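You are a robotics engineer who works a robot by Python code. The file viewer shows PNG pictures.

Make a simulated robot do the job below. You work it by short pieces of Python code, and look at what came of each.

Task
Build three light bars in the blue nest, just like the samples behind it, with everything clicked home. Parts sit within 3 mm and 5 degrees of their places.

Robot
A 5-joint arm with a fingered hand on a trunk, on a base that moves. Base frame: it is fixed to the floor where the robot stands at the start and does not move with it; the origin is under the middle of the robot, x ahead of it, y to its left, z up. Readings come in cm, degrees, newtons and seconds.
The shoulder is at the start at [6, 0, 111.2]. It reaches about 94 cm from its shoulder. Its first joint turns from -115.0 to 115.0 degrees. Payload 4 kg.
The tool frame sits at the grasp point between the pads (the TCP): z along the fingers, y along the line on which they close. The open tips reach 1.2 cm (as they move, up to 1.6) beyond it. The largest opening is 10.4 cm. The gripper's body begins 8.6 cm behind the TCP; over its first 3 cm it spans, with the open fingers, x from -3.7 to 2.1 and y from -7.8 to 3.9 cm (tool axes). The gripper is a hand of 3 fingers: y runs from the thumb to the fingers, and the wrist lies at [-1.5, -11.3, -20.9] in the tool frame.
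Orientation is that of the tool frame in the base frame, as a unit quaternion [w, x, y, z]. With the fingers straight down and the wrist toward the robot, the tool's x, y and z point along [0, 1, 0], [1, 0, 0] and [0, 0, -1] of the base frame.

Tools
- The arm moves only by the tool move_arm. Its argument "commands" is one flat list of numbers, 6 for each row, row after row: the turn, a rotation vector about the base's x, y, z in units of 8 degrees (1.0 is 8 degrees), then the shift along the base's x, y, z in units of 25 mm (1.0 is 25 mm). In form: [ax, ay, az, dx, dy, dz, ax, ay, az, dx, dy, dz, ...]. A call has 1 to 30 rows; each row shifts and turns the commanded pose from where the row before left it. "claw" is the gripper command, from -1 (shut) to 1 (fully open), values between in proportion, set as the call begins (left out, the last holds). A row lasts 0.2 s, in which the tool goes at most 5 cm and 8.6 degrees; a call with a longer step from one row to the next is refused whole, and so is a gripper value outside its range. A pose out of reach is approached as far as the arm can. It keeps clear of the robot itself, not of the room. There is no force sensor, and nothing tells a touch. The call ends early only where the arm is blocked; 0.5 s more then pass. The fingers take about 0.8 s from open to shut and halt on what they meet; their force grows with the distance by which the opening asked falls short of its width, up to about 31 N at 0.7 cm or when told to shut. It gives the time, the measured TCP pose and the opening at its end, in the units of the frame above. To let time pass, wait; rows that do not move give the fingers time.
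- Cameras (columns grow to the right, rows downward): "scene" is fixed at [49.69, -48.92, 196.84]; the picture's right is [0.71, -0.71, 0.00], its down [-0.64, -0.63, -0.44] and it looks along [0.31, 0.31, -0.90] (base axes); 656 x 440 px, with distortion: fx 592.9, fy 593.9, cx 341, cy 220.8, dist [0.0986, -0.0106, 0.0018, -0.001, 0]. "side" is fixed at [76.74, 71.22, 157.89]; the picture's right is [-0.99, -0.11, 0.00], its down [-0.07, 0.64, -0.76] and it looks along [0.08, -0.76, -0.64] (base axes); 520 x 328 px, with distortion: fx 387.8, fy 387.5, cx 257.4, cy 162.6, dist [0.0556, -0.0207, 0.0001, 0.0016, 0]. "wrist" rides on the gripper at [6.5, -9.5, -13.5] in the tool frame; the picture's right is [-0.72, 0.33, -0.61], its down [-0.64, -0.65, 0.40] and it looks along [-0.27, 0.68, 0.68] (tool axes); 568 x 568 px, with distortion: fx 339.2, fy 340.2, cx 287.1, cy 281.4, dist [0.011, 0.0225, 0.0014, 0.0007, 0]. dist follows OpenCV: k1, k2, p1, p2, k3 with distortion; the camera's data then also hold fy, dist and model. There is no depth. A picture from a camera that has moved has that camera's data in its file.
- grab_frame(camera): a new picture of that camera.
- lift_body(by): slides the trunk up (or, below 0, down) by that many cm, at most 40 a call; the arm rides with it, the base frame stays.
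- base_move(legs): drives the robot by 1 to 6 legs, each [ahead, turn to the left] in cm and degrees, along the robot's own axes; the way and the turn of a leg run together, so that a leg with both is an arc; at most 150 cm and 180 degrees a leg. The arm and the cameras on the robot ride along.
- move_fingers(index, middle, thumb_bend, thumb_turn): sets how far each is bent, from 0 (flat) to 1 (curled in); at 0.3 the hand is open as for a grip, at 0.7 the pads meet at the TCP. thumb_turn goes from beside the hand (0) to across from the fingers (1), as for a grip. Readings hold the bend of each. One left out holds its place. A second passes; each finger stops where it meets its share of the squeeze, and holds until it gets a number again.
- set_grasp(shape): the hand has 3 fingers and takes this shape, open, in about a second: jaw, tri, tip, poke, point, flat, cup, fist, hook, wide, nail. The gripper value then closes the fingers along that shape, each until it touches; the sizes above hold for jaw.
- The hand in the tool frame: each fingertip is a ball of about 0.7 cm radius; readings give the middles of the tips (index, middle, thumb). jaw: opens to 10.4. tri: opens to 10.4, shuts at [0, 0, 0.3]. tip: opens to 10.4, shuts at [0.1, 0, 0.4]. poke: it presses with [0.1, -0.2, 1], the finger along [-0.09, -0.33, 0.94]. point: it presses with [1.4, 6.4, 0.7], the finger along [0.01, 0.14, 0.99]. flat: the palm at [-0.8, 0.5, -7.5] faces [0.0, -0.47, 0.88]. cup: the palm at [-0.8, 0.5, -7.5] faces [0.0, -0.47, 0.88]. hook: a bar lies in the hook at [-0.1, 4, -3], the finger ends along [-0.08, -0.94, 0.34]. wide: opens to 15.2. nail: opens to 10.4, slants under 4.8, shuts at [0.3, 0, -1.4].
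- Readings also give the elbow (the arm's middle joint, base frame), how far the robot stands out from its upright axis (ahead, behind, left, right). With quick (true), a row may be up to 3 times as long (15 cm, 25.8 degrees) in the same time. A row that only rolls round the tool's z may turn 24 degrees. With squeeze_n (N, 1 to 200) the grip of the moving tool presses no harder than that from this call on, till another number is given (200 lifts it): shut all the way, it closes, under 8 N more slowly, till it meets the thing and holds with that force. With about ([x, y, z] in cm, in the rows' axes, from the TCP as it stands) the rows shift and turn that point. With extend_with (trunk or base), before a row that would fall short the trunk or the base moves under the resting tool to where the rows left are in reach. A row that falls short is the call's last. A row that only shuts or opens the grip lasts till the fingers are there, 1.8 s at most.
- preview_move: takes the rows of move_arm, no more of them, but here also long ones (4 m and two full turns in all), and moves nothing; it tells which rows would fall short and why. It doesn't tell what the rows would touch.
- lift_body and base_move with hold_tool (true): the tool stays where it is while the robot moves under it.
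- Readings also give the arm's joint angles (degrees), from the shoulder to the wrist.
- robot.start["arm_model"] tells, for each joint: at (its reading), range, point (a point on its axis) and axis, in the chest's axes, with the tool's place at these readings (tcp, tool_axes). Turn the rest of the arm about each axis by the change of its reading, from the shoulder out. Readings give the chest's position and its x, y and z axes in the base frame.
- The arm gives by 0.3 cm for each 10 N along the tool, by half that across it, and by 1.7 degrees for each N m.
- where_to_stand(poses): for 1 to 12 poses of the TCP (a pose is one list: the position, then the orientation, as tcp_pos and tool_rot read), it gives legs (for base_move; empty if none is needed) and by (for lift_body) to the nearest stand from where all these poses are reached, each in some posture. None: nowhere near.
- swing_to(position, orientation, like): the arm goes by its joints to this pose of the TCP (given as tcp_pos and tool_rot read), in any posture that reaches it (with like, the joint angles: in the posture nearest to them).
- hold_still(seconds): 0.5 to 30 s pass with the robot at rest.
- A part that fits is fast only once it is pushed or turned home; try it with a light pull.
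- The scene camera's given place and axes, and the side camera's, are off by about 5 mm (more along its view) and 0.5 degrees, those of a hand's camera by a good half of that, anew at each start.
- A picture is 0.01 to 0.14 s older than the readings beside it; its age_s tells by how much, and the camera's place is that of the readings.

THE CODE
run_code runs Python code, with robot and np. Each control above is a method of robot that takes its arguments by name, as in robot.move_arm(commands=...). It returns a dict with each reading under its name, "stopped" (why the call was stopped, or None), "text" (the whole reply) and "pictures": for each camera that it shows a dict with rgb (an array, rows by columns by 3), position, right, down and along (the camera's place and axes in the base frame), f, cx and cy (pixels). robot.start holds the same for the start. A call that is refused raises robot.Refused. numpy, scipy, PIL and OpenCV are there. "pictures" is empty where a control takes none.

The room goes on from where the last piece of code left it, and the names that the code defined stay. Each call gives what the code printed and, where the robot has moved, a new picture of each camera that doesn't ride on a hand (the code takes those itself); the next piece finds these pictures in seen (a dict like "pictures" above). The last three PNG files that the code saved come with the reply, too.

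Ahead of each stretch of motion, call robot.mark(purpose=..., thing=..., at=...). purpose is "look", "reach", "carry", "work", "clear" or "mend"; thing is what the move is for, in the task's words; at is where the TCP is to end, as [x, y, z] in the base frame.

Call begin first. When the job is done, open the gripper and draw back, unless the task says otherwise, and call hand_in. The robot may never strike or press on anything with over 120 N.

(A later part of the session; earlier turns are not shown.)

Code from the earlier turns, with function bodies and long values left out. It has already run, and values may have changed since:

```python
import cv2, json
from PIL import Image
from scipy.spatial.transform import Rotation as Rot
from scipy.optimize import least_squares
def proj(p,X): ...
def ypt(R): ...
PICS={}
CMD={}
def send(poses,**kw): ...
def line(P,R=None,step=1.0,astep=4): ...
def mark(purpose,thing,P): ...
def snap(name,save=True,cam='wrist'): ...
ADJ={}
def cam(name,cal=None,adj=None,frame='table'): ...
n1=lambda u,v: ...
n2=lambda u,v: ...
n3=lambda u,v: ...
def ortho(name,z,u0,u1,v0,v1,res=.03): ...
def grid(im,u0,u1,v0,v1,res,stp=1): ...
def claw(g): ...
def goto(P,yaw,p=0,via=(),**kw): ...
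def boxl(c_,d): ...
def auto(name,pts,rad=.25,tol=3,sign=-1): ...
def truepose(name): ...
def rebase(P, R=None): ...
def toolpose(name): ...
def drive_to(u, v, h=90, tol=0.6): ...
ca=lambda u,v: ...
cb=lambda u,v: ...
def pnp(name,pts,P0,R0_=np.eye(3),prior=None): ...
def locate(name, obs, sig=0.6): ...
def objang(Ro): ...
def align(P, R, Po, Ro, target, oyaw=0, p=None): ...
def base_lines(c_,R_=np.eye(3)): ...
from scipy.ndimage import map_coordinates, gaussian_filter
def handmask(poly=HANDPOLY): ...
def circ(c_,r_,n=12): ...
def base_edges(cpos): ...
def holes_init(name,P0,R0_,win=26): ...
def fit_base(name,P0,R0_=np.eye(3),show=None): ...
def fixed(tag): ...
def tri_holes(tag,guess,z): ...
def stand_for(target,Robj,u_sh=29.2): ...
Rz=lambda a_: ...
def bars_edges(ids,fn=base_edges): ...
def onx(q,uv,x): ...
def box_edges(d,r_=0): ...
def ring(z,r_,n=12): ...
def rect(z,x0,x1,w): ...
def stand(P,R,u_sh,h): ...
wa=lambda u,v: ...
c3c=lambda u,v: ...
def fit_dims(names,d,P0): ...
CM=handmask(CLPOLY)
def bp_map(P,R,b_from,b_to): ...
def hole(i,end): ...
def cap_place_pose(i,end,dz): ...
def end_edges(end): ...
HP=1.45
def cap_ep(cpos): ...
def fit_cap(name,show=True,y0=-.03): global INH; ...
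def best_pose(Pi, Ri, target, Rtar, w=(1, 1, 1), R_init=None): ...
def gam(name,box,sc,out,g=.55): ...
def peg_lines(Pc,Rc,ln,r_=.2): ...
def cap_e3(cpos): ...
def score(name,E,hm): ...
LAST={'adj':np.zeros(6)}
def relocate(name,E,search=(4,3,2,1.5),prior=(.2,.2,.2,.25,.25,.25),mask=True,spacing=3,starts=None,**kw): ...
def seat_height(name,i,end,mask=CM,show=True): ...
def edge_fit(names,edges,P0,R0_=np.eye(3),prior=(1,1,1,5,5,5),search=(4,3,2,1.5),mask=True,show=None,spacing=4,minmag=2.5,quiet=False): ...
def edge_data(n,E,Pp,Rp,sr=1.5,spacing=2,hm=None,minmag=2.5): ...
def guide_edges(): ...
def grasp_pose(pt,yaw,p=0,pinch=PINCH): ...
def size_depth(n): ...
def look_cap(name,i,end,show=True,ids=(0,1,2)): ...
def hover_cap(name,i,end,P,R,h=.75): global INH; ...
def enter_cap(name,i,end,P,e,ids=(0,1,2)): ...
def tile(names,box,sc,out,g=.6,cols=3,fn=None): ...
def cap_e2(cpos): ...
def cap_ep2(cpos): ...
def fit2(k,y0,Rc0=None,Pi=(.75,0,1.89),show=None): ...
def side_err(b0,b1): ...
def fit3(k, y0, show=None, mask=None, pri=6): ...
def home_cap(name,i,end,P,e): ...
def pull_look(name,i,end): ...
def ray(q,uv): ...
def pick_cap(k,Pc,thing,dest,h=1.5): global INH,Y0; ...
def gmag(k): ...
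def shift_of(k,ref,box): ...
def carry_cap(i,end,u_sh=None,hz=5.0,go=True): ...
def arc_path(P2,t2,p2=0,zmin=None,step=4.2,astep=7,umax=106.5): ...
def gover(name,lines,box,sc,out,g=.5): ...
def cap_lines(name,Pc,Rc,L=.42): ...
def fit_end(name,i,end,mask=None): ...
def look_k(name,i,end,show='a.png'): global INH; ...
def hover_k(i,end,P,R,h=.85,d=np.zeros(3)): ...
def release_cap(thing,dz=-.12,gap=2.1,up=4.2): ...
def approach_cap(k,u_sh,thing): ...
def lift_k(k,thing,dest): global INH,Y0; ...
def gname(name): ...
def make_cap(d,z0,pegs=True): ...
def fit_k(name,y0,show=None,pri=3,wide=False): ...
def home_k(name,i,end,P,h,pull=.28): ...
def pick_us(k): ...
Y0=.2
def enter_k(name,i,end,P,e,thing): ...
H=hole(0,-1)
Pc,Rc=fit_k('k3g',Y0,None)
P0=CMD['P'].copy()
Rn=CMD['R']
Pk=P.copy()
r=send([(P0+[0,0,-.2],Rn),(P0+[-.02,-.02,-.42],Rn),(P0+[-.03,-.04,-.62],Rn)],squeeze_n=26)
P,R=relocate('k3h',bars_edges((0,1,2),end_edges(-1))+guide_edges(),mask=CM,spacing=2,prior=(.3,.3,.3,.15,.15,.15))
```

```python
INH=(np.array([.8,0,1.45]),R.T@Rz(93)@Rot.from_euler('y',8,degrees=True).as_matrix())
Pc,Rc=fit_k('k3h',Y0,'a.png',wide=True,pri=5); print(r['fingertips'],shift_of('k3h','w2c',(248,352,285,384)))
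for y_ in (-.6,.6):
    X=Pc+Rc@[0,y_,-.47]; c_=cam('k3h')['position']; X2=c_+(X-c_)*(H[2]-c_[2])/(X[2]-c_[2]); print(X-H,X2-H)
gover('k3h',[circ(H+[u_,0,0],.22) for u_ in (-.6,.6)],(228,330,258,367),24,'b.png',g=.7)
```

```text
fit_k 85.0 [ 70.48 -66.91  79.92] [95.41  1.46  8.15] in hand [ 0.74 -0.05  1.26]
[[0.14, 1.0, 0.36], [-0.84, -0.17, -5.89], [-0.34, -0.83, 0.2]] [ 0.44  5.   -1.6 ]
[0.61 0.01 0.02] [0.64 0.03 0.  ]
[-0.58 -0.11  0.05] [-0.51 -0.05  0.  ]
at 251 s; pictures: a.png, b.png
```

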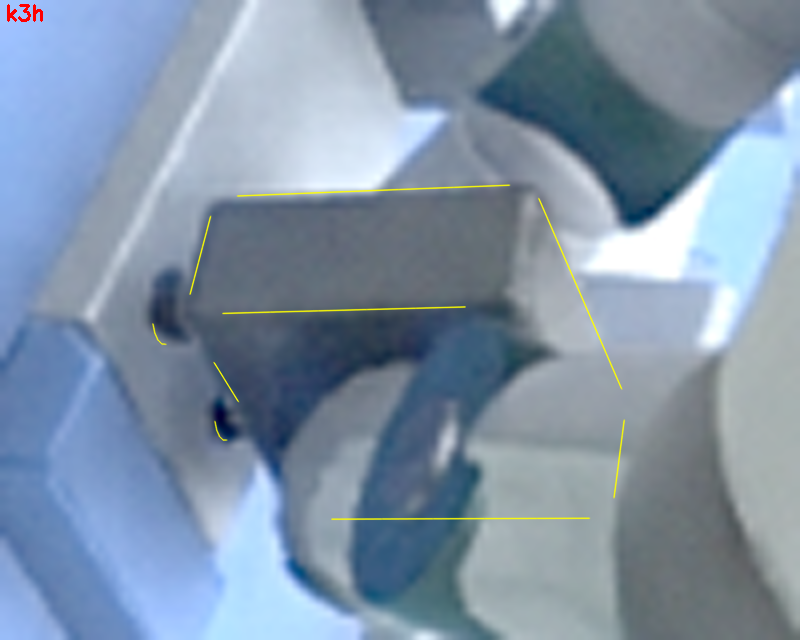

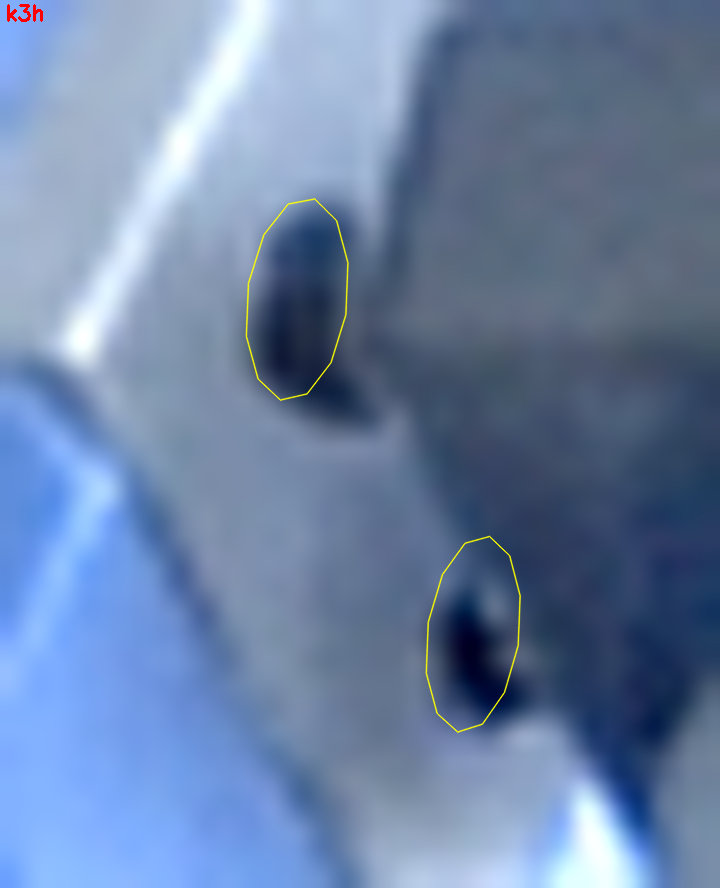

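```python
mark('mend','third black end cap',CMD['P']+[0,0,1.15])
P0=CMD['P'].copy(); Rn=CMD['R']
r=send([(P0+[0,0,.6],Rn),(P0+[0,0,1.15],Rn)],squeeze_n=16)
INH=(np.array([.9,.1,1.5]),R.T@Rz(92)@Rot.from_euler('y',3,degrees=True).as_matrix())
p=snap('k3i',False); P,R=relocate('k3i',bars_edges((0,1,2),end_edges(-1))+guide_edges(),mask=CM,spacing=2,prior=(.3,.3,.3,.15,.15,.15)); print(P-CMD['P'],r['fingertips'],shift_of('k3i','w2c',(248,352,285,384)))
Pc,Rc=fit_k('k3i',Y0,'a.png',wide=True,pri=4); print(fit_end('k3i',0,-1))
for y_ in (-.6,.6): print(Pc+Rc@[0,y_,-.47]-H)
```

```text
t=252.1 P=[ 69.97 -67.15  81.95] ypt=[ 88.3 -33.9  -1. ] err=[-0.38 -0.12  0.12] gap=0.42 base=[  38.95 -112.73   99.23] zc=111.25 stop=None
reloc [ 0.39  0.09 -0.1   0.23 -0.32  0.18] score [13.5 13.2 13.5 13.5]
[ 0.05 -0.07  0.04] [[0.14, 1.0, 0.36], [-0.84, -0.17, -5.89], [0.32, -0.84, 0.25]] [ 0.64 -1.6  -5.  ]
fit_k 93.2 [ 70.35 -66.95  80.  ] [83.67  4.37  2.65] in hand [1.1  0.11 1.52]
[-0.01  0.01  0.  ]
[ 0.44 -0.1   0.07]
[-0.75  0.03  0.16]
at 252 s; pictures: scene, side, a.png
```

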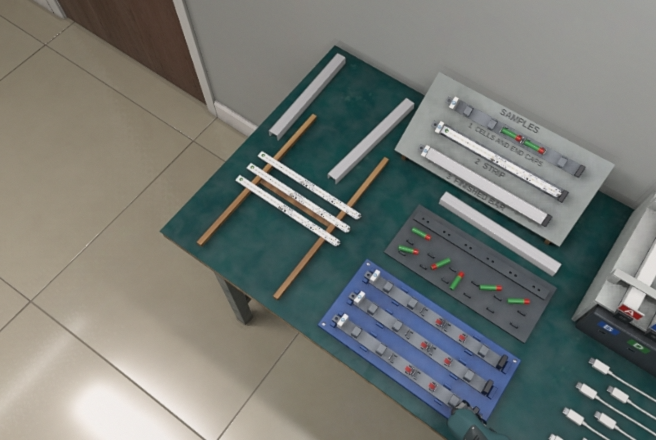

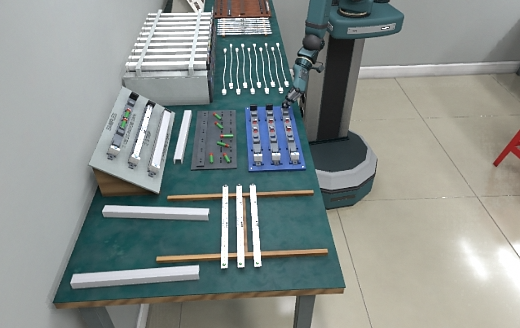

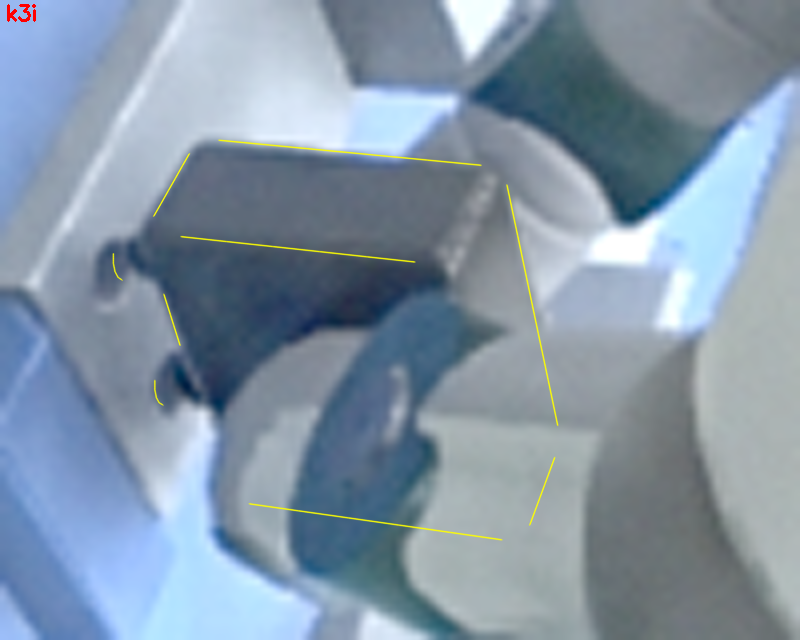

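```python
def shift_of(k,ref,box,rng=8):
    x0,y0,x1,y1=box; A=gmag(ref)[y0:y1,x0:x1]; Bm=gmag(k); yy,xx=np.mgrid[y0:y1,x0:x1]; best=(-1,0,0)
    for dx in np.arange(-rng,rng+.01,.25):
        for dy in np.arange(-rng,rng+.01,.25):
            c_=np.corrcoef(A.ravel(),map_coordinates(Bm,[yy+dy,xx+dx],order=1).ravel())[0,1]
            if c_>best[0]: best=(c_,dx,dy)
    return np.round(best,2)
s_=shift_of('k3i','k3e',(248,348,285,380)); print(s_, np.linalg.solve([[-1.47,.73],[-1.15,-1.65]],s_[1:])*.1)
print(shift_of('k3i','k3e',(278,300,312,330)))
tile(['k3e','k3i'],(226,318,262,366),18,'b.png',g=.7,cols=2)
```

```text
[ 0.95 -0.5  -1.75] [0.06 0.06]
[0.93 1.25 0.5 ]
at 252 s; pictures: b.png
```

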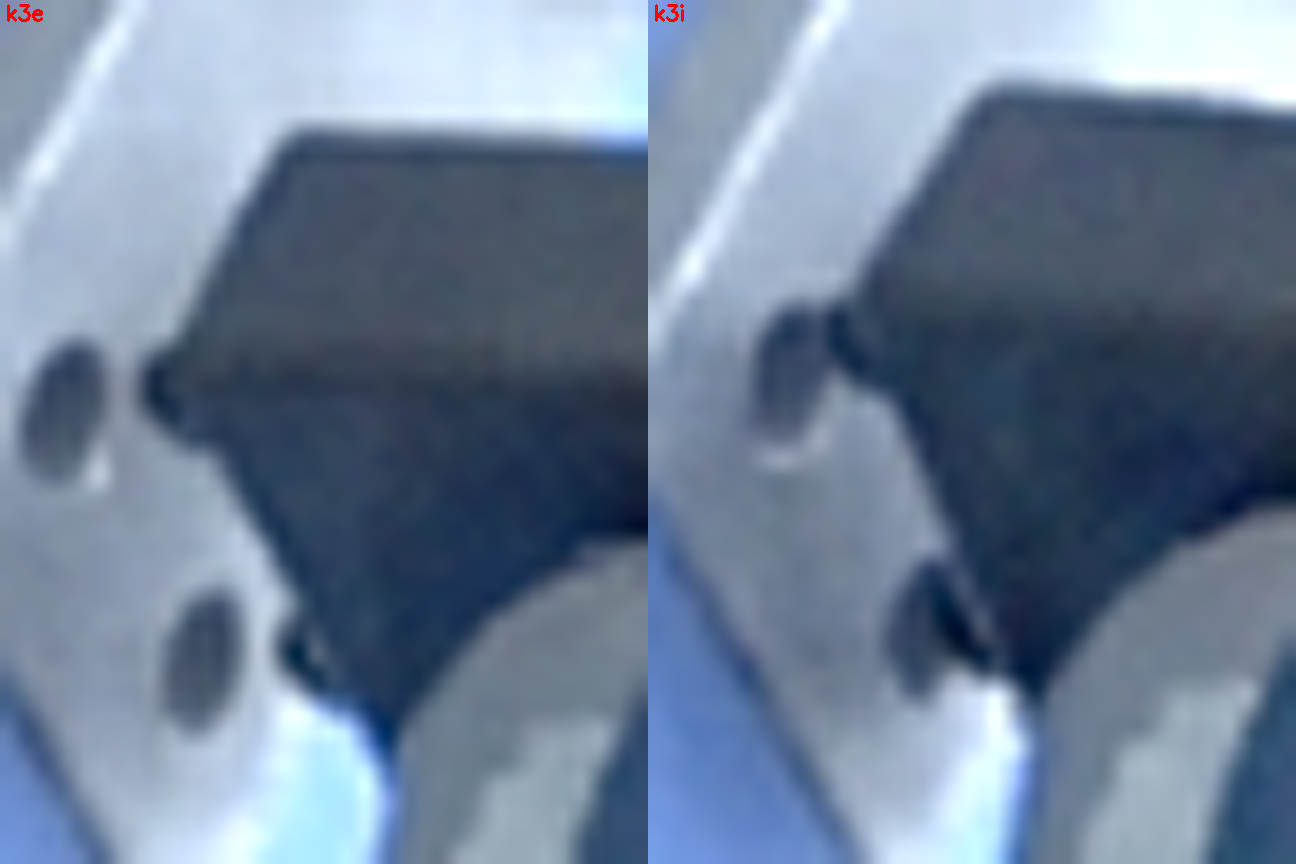

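```python
Pe,Re=truepose('k3e'); I3=INH; INH=(np.array([.97,.15,1.63]),Re.T@Rz(89)); Pce,Rce=fit_k('k3e',.2,None); INH=I3
qe=cam('k3e'); qi=cam('k3i'); c_=Rce.T@(qe['position']-Pce); sx,sy=np.sign(c_[:2]); print(sx,sy)
pts=np.array([[0,sy*.6,-.47],[0,-sy*.6,-.47],[-sx*.45,sy*1.27,0],[-sx*.45,sy*1.27,2.15],[sx*.45,sy*1.27,2.15]])
U=proj(qe,Pce+pts@Rce.T)+np.array([[1.94,-3.05],[.3,-2.2],[2.9,-2.6],[3.1,-.25],[1.1,-1.6]])
P,R=truepose('k3i')
def f(x):
    Rq=Rot.from_rotvec(np.radians(x[3:])).as_matrix()@Rce
    return np.r_[(proj(qi,x[:3]+pts@Rq.T)-U).ravel(),((R.T@(x[:3]+Rq@[0,0,HP]-P))[1]-.25)*100]
o=least_squares(f,np.r_[Pc,0,0,0]); Pc=o.x[:3]; Rc=Rot.from_rotvec(np.radians(o.x[3:])).as_matrix()@Rce; print(o.fun,Pc,objang(Rc),ypt(R))
for y_ in (-.6,.6): print(Pc+Rc@[0,y_,-.47]-H)
INH=(R.T@(Pc-P),R.T@Rc)
Pn,Rn=best_pose(INH[0]+INH[1]@[0,0,-.47],INH[1],H+[0,0,.15],Rz(89),w=(.7,1,1.3)); print(Pn-P)
```

```text
fit_k 83.1 [ 70.5  -66.77  80.19] [88.94 -1.55  0.65] in hand [0.97 0.15 1.63]
-1.0 1.0
[-0.1  -0.17  0.08  0.23  0.2  -0.19 -0.53 -0.03  0.35  0.15 -0.  ] [ 70.5  -66.79  79.99] [84.41  0.71 -2.2 ] [ 88.3  -34.21  -1.35]
[0.63 0.1  0.1 ]
[-0.57  0.22  0.11]
left over [-2.31  0.84 -0.82] tool [ 94.38 -36.95   2.68]
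[-0.13 -0.04  0.05]
at 252 s; pictures: none, as the robot has not moved
```

```python
rebase(P,R); Pn,Rn=best_pose(INH[0]+INH[1]@[0,0,-.47],INH[1],H+[0,0,.27],Rz(89),w=(.7,1,1.3))
r=send(line(Pn,Rn,astep=4))
Y0=.25
P,R,Pc,Rc,e=look_k('k3j',0,-1); print(r['fingertips'])
for y_ in (-.6,.6): print(Pc+Rc@[0,y_,-.47]-H)
tile(['k3i','k3j'],(226,318,262,366),18,'b.png',g=.7,cols=2)
```

```text
left over [-2.31  0.84 -0.82] tool [ 94.38 -36.95   2.68]
t=253.7 P=[ 69.81 -67.15  82.15] ypt=[ 94.6 -36.3   3.1] err=[-0.46 -0.01  0.11] gap=0.4 base=[  38.95 -112.73   99.23] zc=111.26 stop=None
reloc [ 0.36  0.05 -0.05  0.19 -0.31  0.25] score [14.8 14.6 14.8 14.8]
fit_k 78.5 [ 70.48 -66.82  80.19] [85.9  -2.43 -1.47] in hand [0.93 0.33 1.63]
bar off [-0.01  0.01  0.  ] peg err [0.04 0.11 0.77] lag [-0.01  0.05  0.03] thumb [ 0.72 -1.5  -5.75]
[[0.14, 1.0, 0.36], [-0.84, -0.17, -5.89], [0.15, -1.01, 0.29]]
[0.63 0.08 0.33]
[-0.56  0.16  0.28]
at 254 s; pictures: scene, side, a.png, b.png
```

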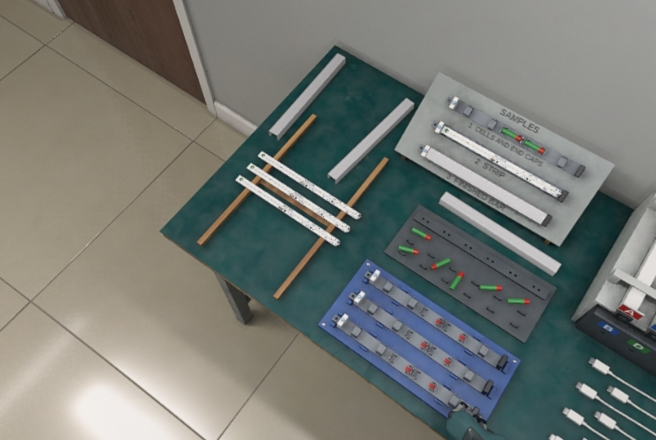

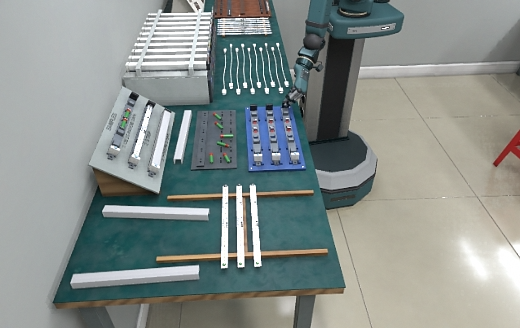

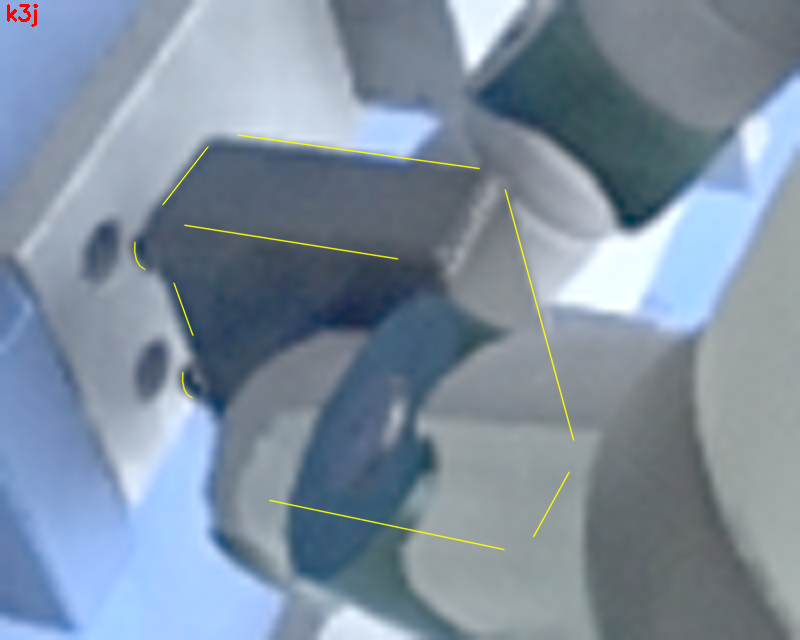

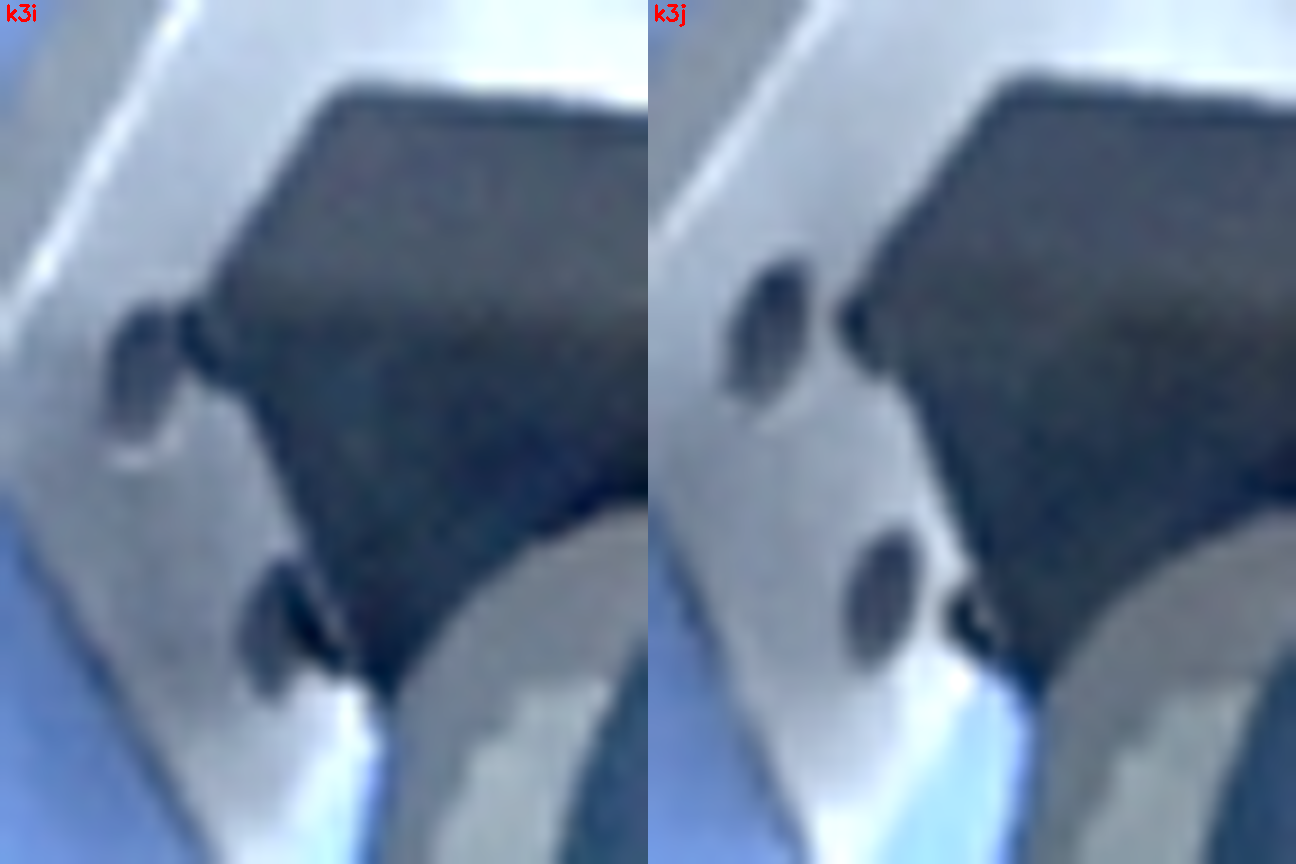

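```python
rebase(P); Rn=CMD['R']; Pk=P.copy()
r=send([(P+[0,-.07,-.12],Rn),(P+[0,-.07,-.3],Rn),(P+[0,-.07,-.46],Rn)])
p=snap('k3k',False); P,R=relocate('k3k',bars_edges((0,1,2),end_edges(-1))+guide_edges(),mask=CM,spacing=2,prior=(.3,.3,.3,.15,.15,.15)); print(P-Pk,P-CMD['P'])
Pc,Rc=fit_k('k3k',.21,None)
for y_ in (-.6,.6):
    X=Pc+Rc@[0,y_,-.47]; c_=cam('k3k')['position']; X2=c_+(X-c_)*(H[2]-c_[2])/(X[2]-c_[2]); print(X-H,X2-H)
gover('k3k',[circ(H+[u_,0,0],.22) for u_ in (-.6,.6)],(226,320,258,362),20,'b.png',g=.7)
tile(['k3j','k3k'],(200,300,300,400),6,'a.png',cols=2)
```

```text
t=254.7 P=[ 69.95 -67.19  81.75] ypt=[ 94.5 -36.3   3. ] err=[-0.32 -0.03  0.14] gap=0.39 base=[  38.94 -112.74   99.23] zc=111.27 stop=None
reloc [ 0.28  0.   -0.03  0.13 -0.19  0.2 ] score [13.6 13.4 13.6 13.5]
[-0.04 -0.12 -0.36] [-0.04 -0.05  0.1 ]
fit_k 81.5 [ 70.38 -67.06  79.95] [90.73 -2.1   2.29] in hand [0.91 0.21 1.52]
[ 0.54 -0.14  0.08] [ 0.66 -0.05  0.  ]
[-0.66 -0.15  0.04] [-0.61 -0.11  0.  ]
at 255 s; pictures: scene, side, b.png, a.png
```

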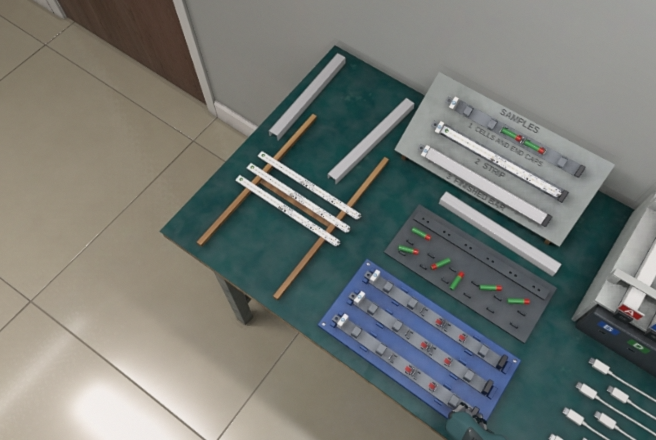

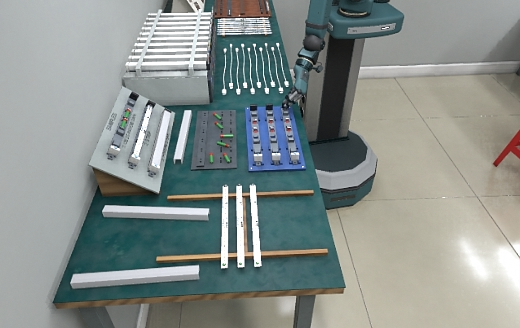

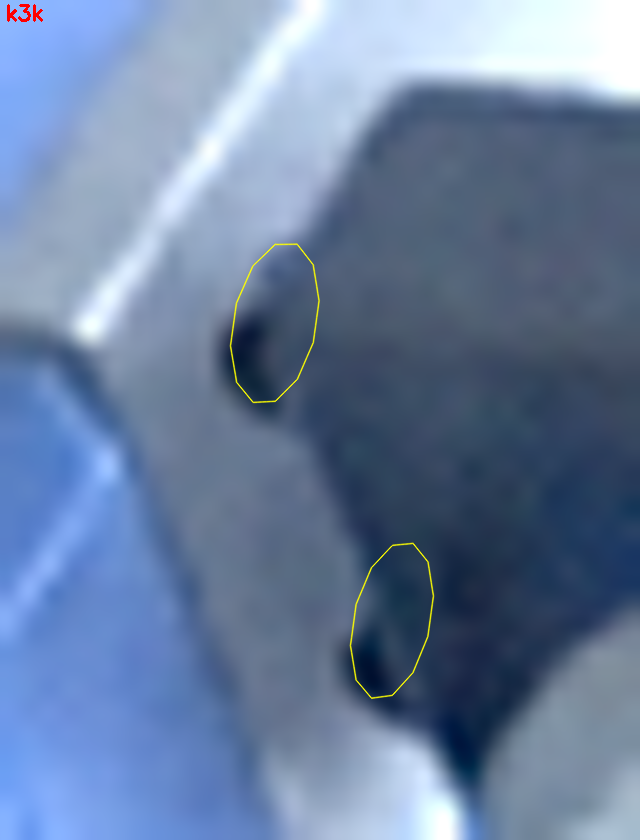

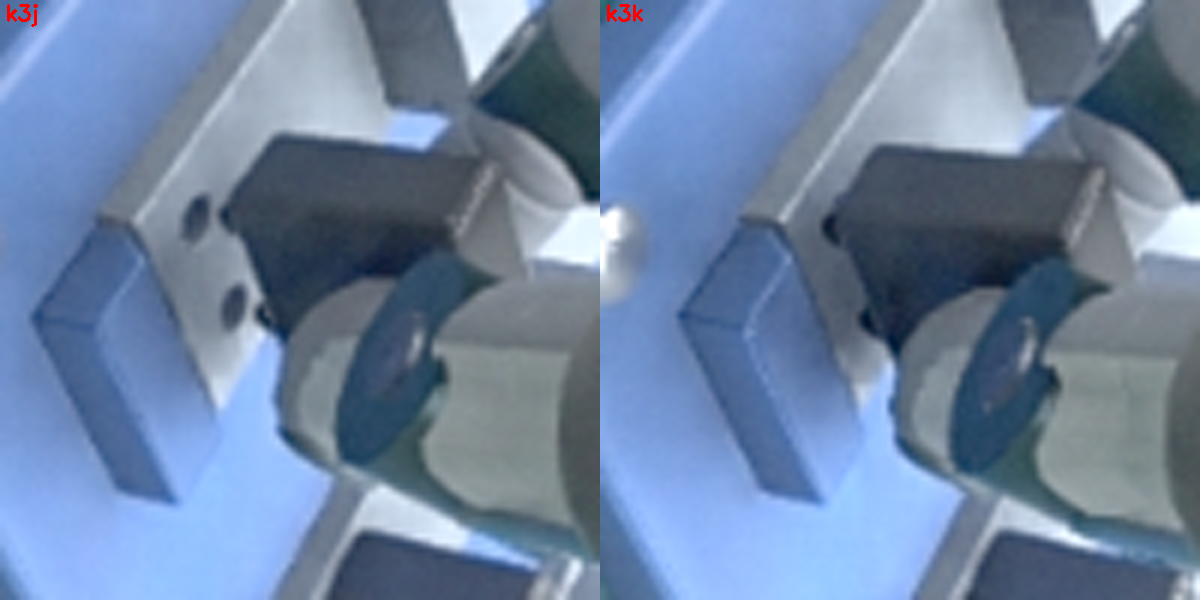

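```python
P0=CMD['P'].copy(); Rn=CMD['R']; Pk=P.copy()
r=send([(P0+[0,.07,.08],Rn),(P0+[0,.13,.06],Rn),(P0+[0,.14,-.05],Rn),(P0+[0,.13,-.2],Rn)])
p=snap('k3l',False); P,R=relocate('k3l',bars_edges((0,1,2),end_edges(-1))+guide_edges(),mask=CM,spacing=2,prior=(.3,.3,.3,.15,.15,.15)); print(P-Pk,P-CMD['P'])
gover('k3l',[circ(H+[u_,0,0],.22) for u_ in (-.6,.6)],(226,320,258,362),20,'b.png',g=.7)
tile(['k3k','k3l'],(200,300,300,400),6,'a.png',cols=2)
```

```text
t=256.0 P=[ 69.87 -66.99  81.68] ypt=[ 94.5 -36.3   3. ] err=[-0.39  0.04  0.27] gap=0.4 base=[  38.94 -112.74   99.23] zc=111.27 stop=None
reloc [ 0.23 -0.08  0.03 -0.03  0.01  0.07] score [12.4 12.4 12.3 12.4 12.4 12.4 12.4 12.4]
[-0.03  0.14 -0.03] [-0.07 -0.03  0.27]
at 256 s; pictures: scene, side, b.png, a.png
```

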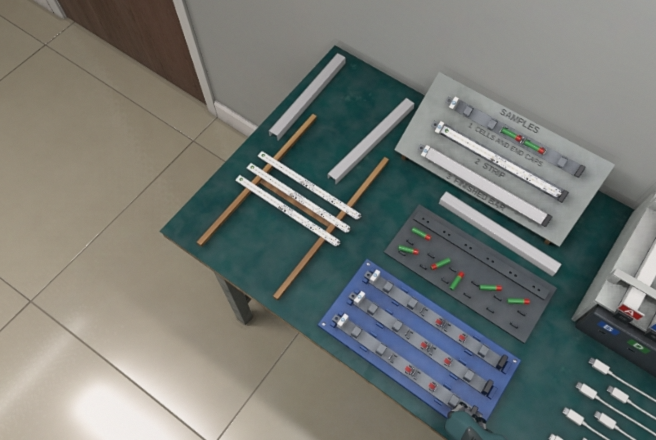

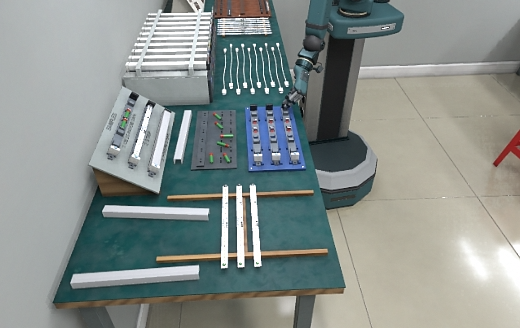

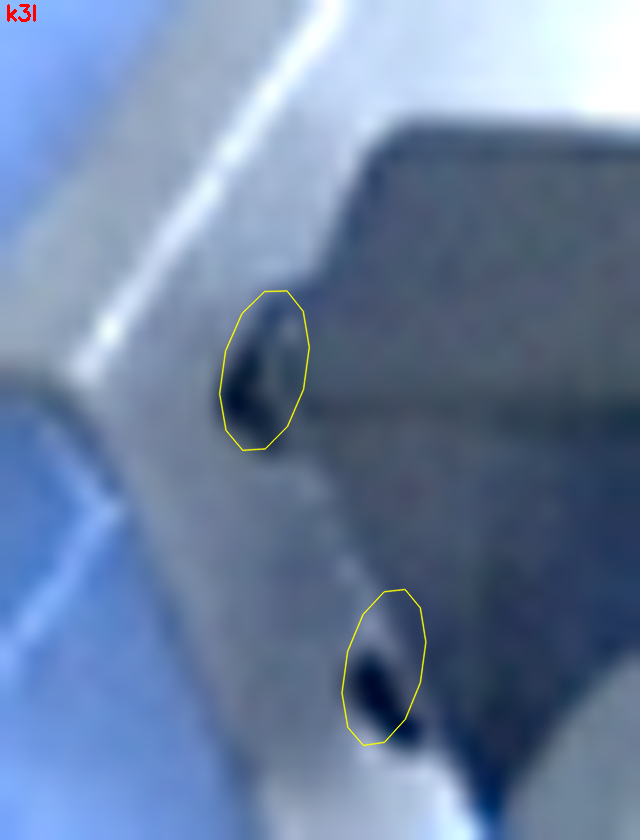

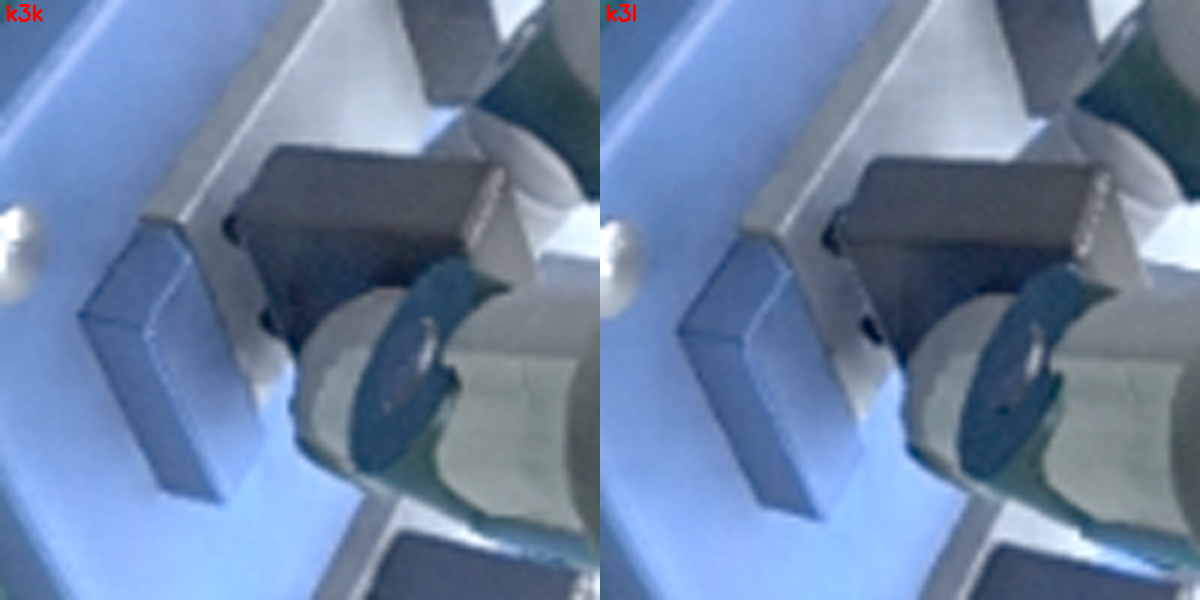

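```python
P0=CMD['P'].copy(); Rn=CMD['R']; Pk=P.copy()
r=send([(P0+[0,0,.3],Rn)])
p=snap('k3m',False); P,R=relocate('k3m',bars_edges((0,1,2),end_edges(-1))+guide_edges(),mask=CM,spacing=2,prior=(.3,.3,.3,.15,.15,.15)); print(P-Pk,P-CMD['P'])
gover('k3m',[circ(H+[u_,0,0],.22) for u_ in (-.6,.6)],(226,320,258,362),20,'b.png',g=.7)
tile(['k3j','k3k','k3l','k3m'],(226,320,258,362),11,'a.png',g=.7,cols=4)
```

```text
t=256.4 P=[ 69.91 -67.05  81.68] ypt=[ 94.7 -36.2   3.2] err=[-0.35 -0.02 -0.03] gap=0.4 base=[  38.95 -112.73   99.23] zc=111.26 stop=None
reloc [ 0.22 -0.04  0.01 -0.    0.01  0.06] score [12.5 12.4 12.5]
[-0.05  0.01  0.06] [-0.12 -0.03  0.03]
at 256 s; pictures: scene, side, b.png, a.png
```

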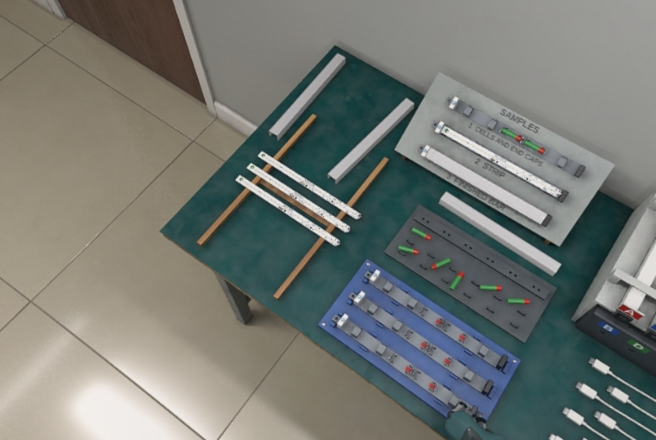

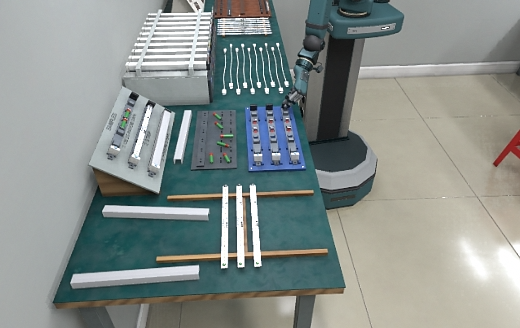

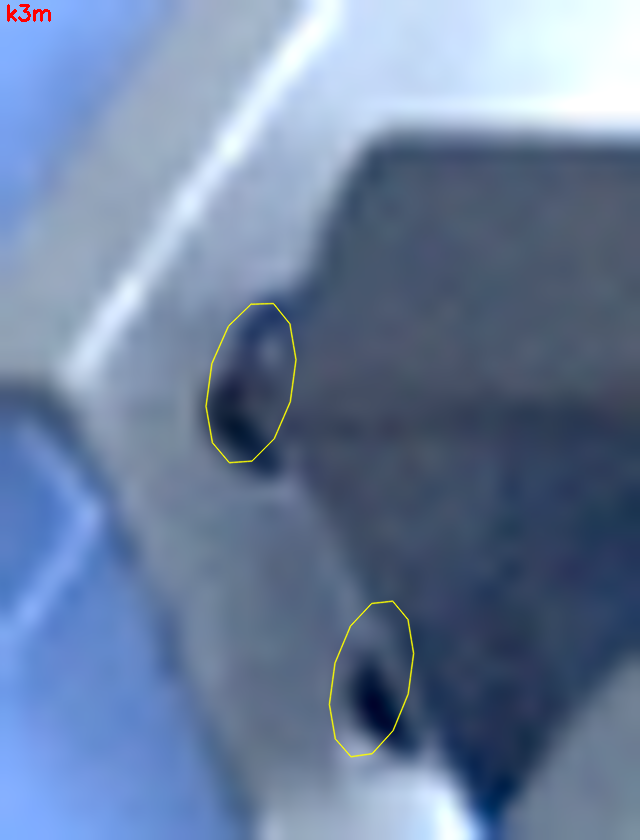

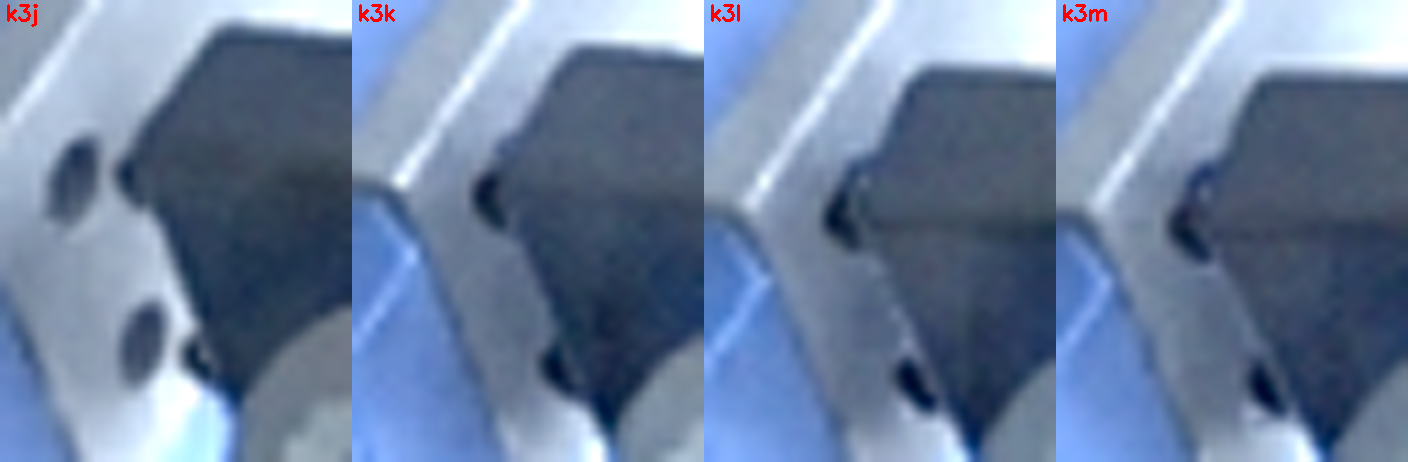

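```python
def no_holes(end): return lambda c:[l for l in end_edges(end)(c) if len(l)<5]
stop_e=[]
for n in ['k3j','k3k','k3l','k3m']:
    LAST['adj']=ADJ['k3j'].copy()
    relocate(n,bars_edges((0,),no_holes(-1))+guide_edges(),mask=CM,spacing=1.5,prior=(.2,.2,.2,.03,.03,.03),starts=[ADJ['k3j']])
def orth(n,c,z,w=1.6,res=.008):
    q=cam(n); uu,vv=np.meshgrid(np.arange(w,-w,-res),np.arange(w*.6,-w*.7,-res),indexing='ij'); X=np.c_[c[0]+uu.ravel(),c[1]+vv.ravel(),np.full(uu.size,z)]
    uv=proj(q,X).reshape(uu.shape+(2,)).astype(np.float32); im=cv2.remap(q['rgb'],uv[...,0],uv[...,1],cv2.INTER_CUBIC).astype(float)/255
    im=(np.clip(im/np.percentile(im,98),0,1)**.7*255).astype(np.uint8).copy()
    for u_ in (-.6,.6): cv2.circle(im,(int(w*.6/res),int((w-u_)/res)),int(.22/res),(255,255,0),1,cv2.LINE_AA)
    cv2.putText(im,n,(5,20),0,.6,(255,0,0),2); return im
Image.fromarray(np.concatenate([orth(n,H,H[2]) for n in ['k3j','k3k','k3l','k3m']],1)).resize((1560,600)).save('a.png')
Image.fromarray(np.concatenate([orth(n,H,H[2]) for n in ['k3e','k3f','k3g','k3h']],1)).resize((1560,600)).save('b.png')
H1=hole(1,-1)+[.02,.01,0]
Image.fromarray(np.concatenate([orth(n,H1,H[2]) for n in ['k2e','k2f','k2g','k2h']],1)).resize((1560,600)).save('c.png')
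```

```text
reloc [ 0.33  0.01 -0.03  0.19 -0.31  0.26] score [17.6]
reloc [ 0.25  0.   -0.01  0.18 -0.31  0.26] score [16.6]
reloc [ 0.26 -0.04 -0.01  0.18 -0.31  0.26] score [15.5]
reloc [ 0.26 -0.02 -0.03  0.18 -0.31  0.26] score [15.9]
at 256 s; pictures: a.png, b.png, c.png
```

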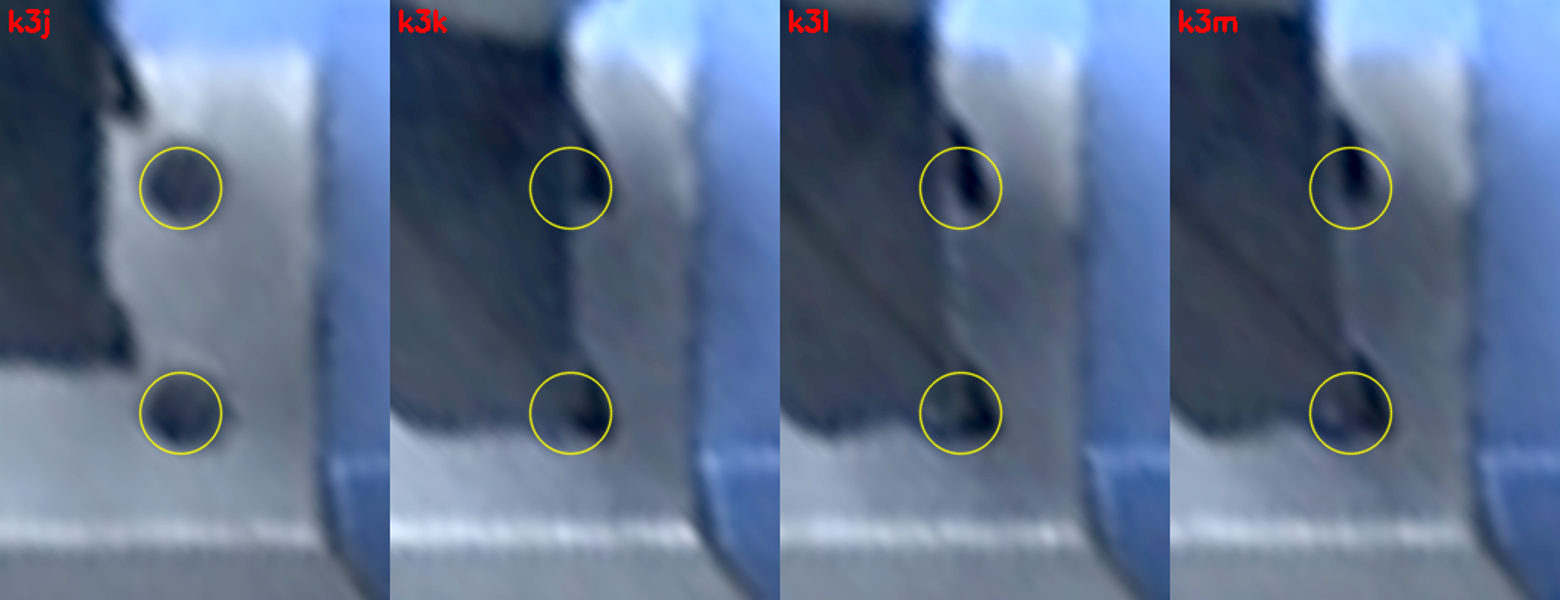

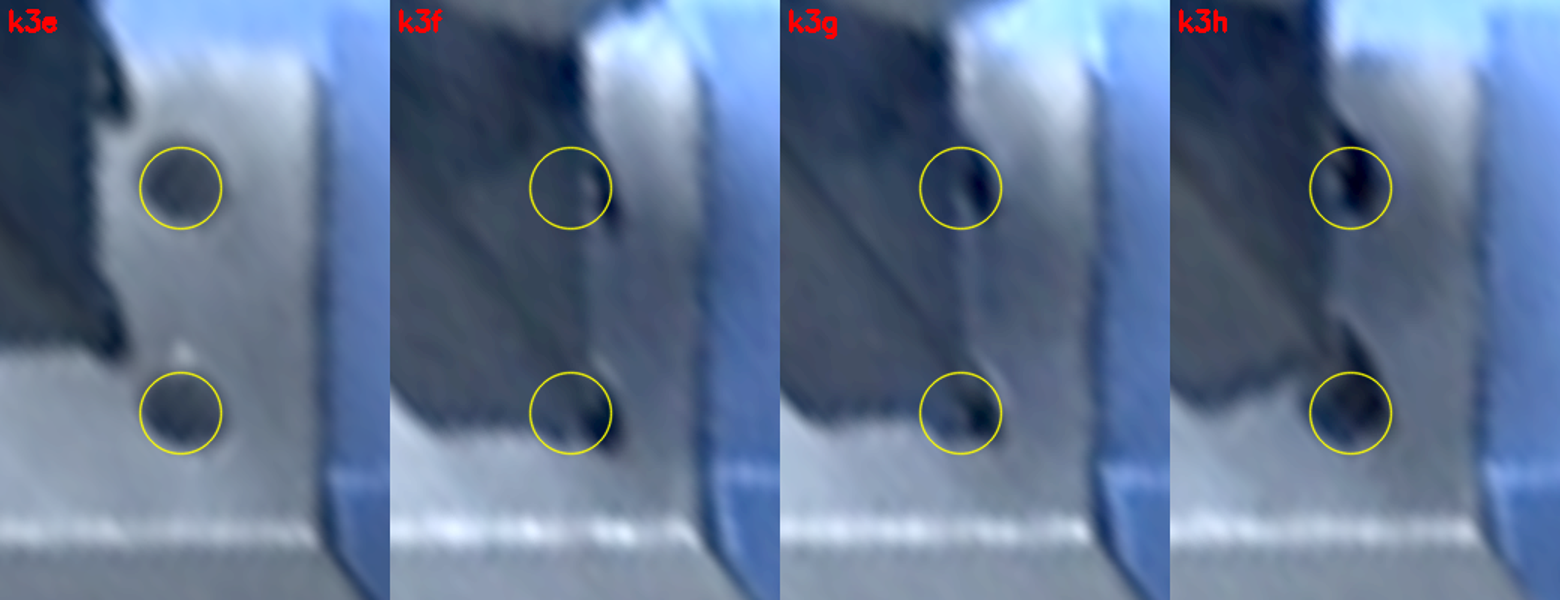

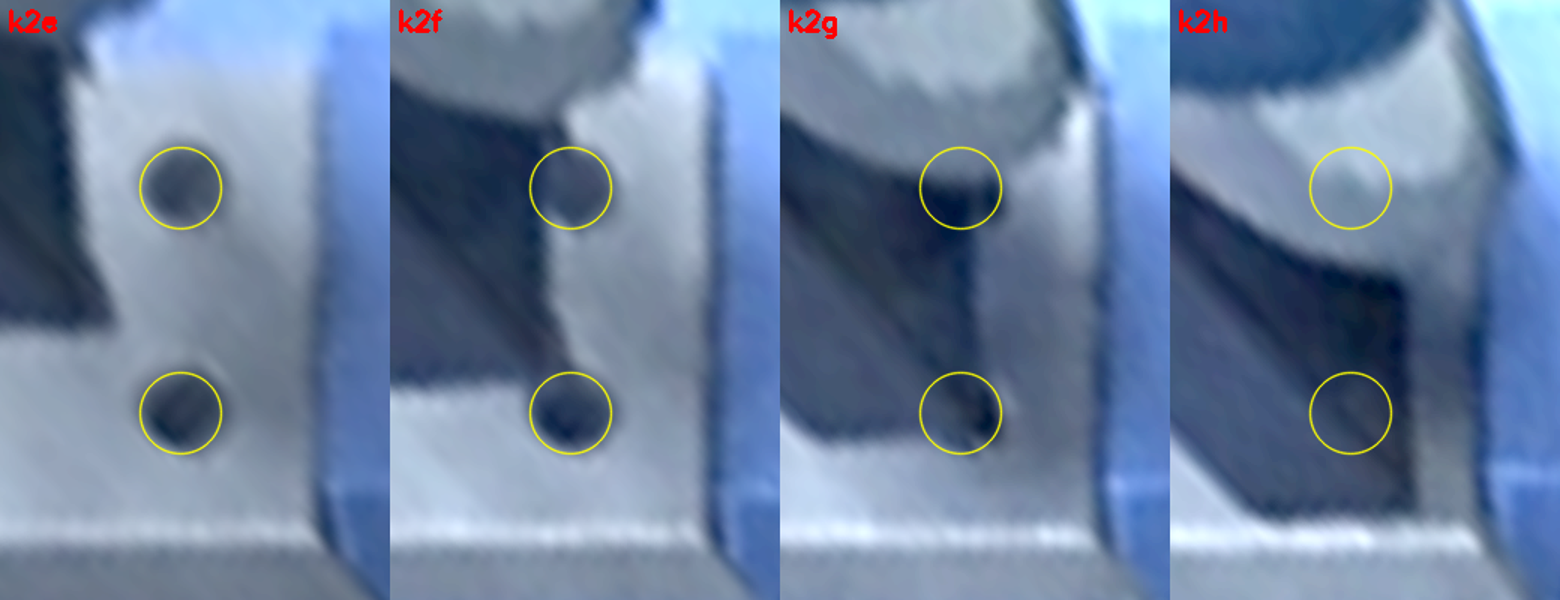

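```python
P,R=truepose('k3m'); INH=(np.array([.88,.15,1.5]),R.T@Rz(94)@Rot.from_euler('y',4,degrees=True).as_matrix())
for n in ['k3k','k3l','k3m']:
    Pc,Rc=fit_k(n,.23,'a.png',pri=4); print(PICS[n]['state']['fingertips'],shift_of(n,'k3e',(248,348,285,380),4))
    for y_ in (-.6,.6):
        X=Pc+Rc@[0,y_,-.47]; c_=cam(n)['position']; X2=c_+(X-c_)*(H[2]-c_[2])/(X[2]-c_[2]); print(X-H,X2-H)
INH=(R.T@(Pc-P),R.T@Rc)
Pn,Rn=best_pose(INH[0]+INH[1]@[0,0,-.47],INH[1],H,Rz(89),w=(.7,1,1.3)); print(Pn-P)
```

```text
fit_k 81.9 [ 70.37 -67.04  79.96] [91.08 -1.84  2.69] in hand [0.9  0.22 1.54]
[[0.14, 1.0, 0.36], [-0.84, -0.17, -5.89], [0.1, -0.89, 0.32]] [ 0.95  1.5  -0.25]
[ 0.53 -0.12  0.09] [ 0.66 -0.03  0.  ]
[-0.67 -0.14  0.05] [-0.61 -0.09  0.  ]
fit_k 85.5 [ 70.43 -66.93  79.92] [93.66 -1.7   5.13] in hand [0.86 0.15 1.5 ]
[[0.14, 1.0, 0.36], [-0.84, -0.17, -5.89], [0.0, -0.83, 0.28]] [0.93 3.   0.75]
[ 0.59 -0.    0.06] [0.67 0.06 0.  ]
[-0.61 -0.08  0.02] [-0.58 -0.06  0.  ]
fit_k 80.4 [ 70.4  -66.95  79.96] [94.42 -1.67  6.2 ] in hand [0.86 0.14 1.52]
[[0.14, 1.0, 0.36], [-0.84, -0.17, -5.89], [0.0, -0.83, 0.28]] [0.92 3.25 0.75]
[ 0.55 -0.02  0.09] [0.68 0.07 0.  ]
[-0.65 -0.12  0.06] [-0.57 -0.06  0.  ]
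left over [-0.02  0.01 -0.01] tool [ 85.04 -34.67  -4.71]
[ 0.1  -0.15 -0.08]
at 256 s; pictures: a.png
```

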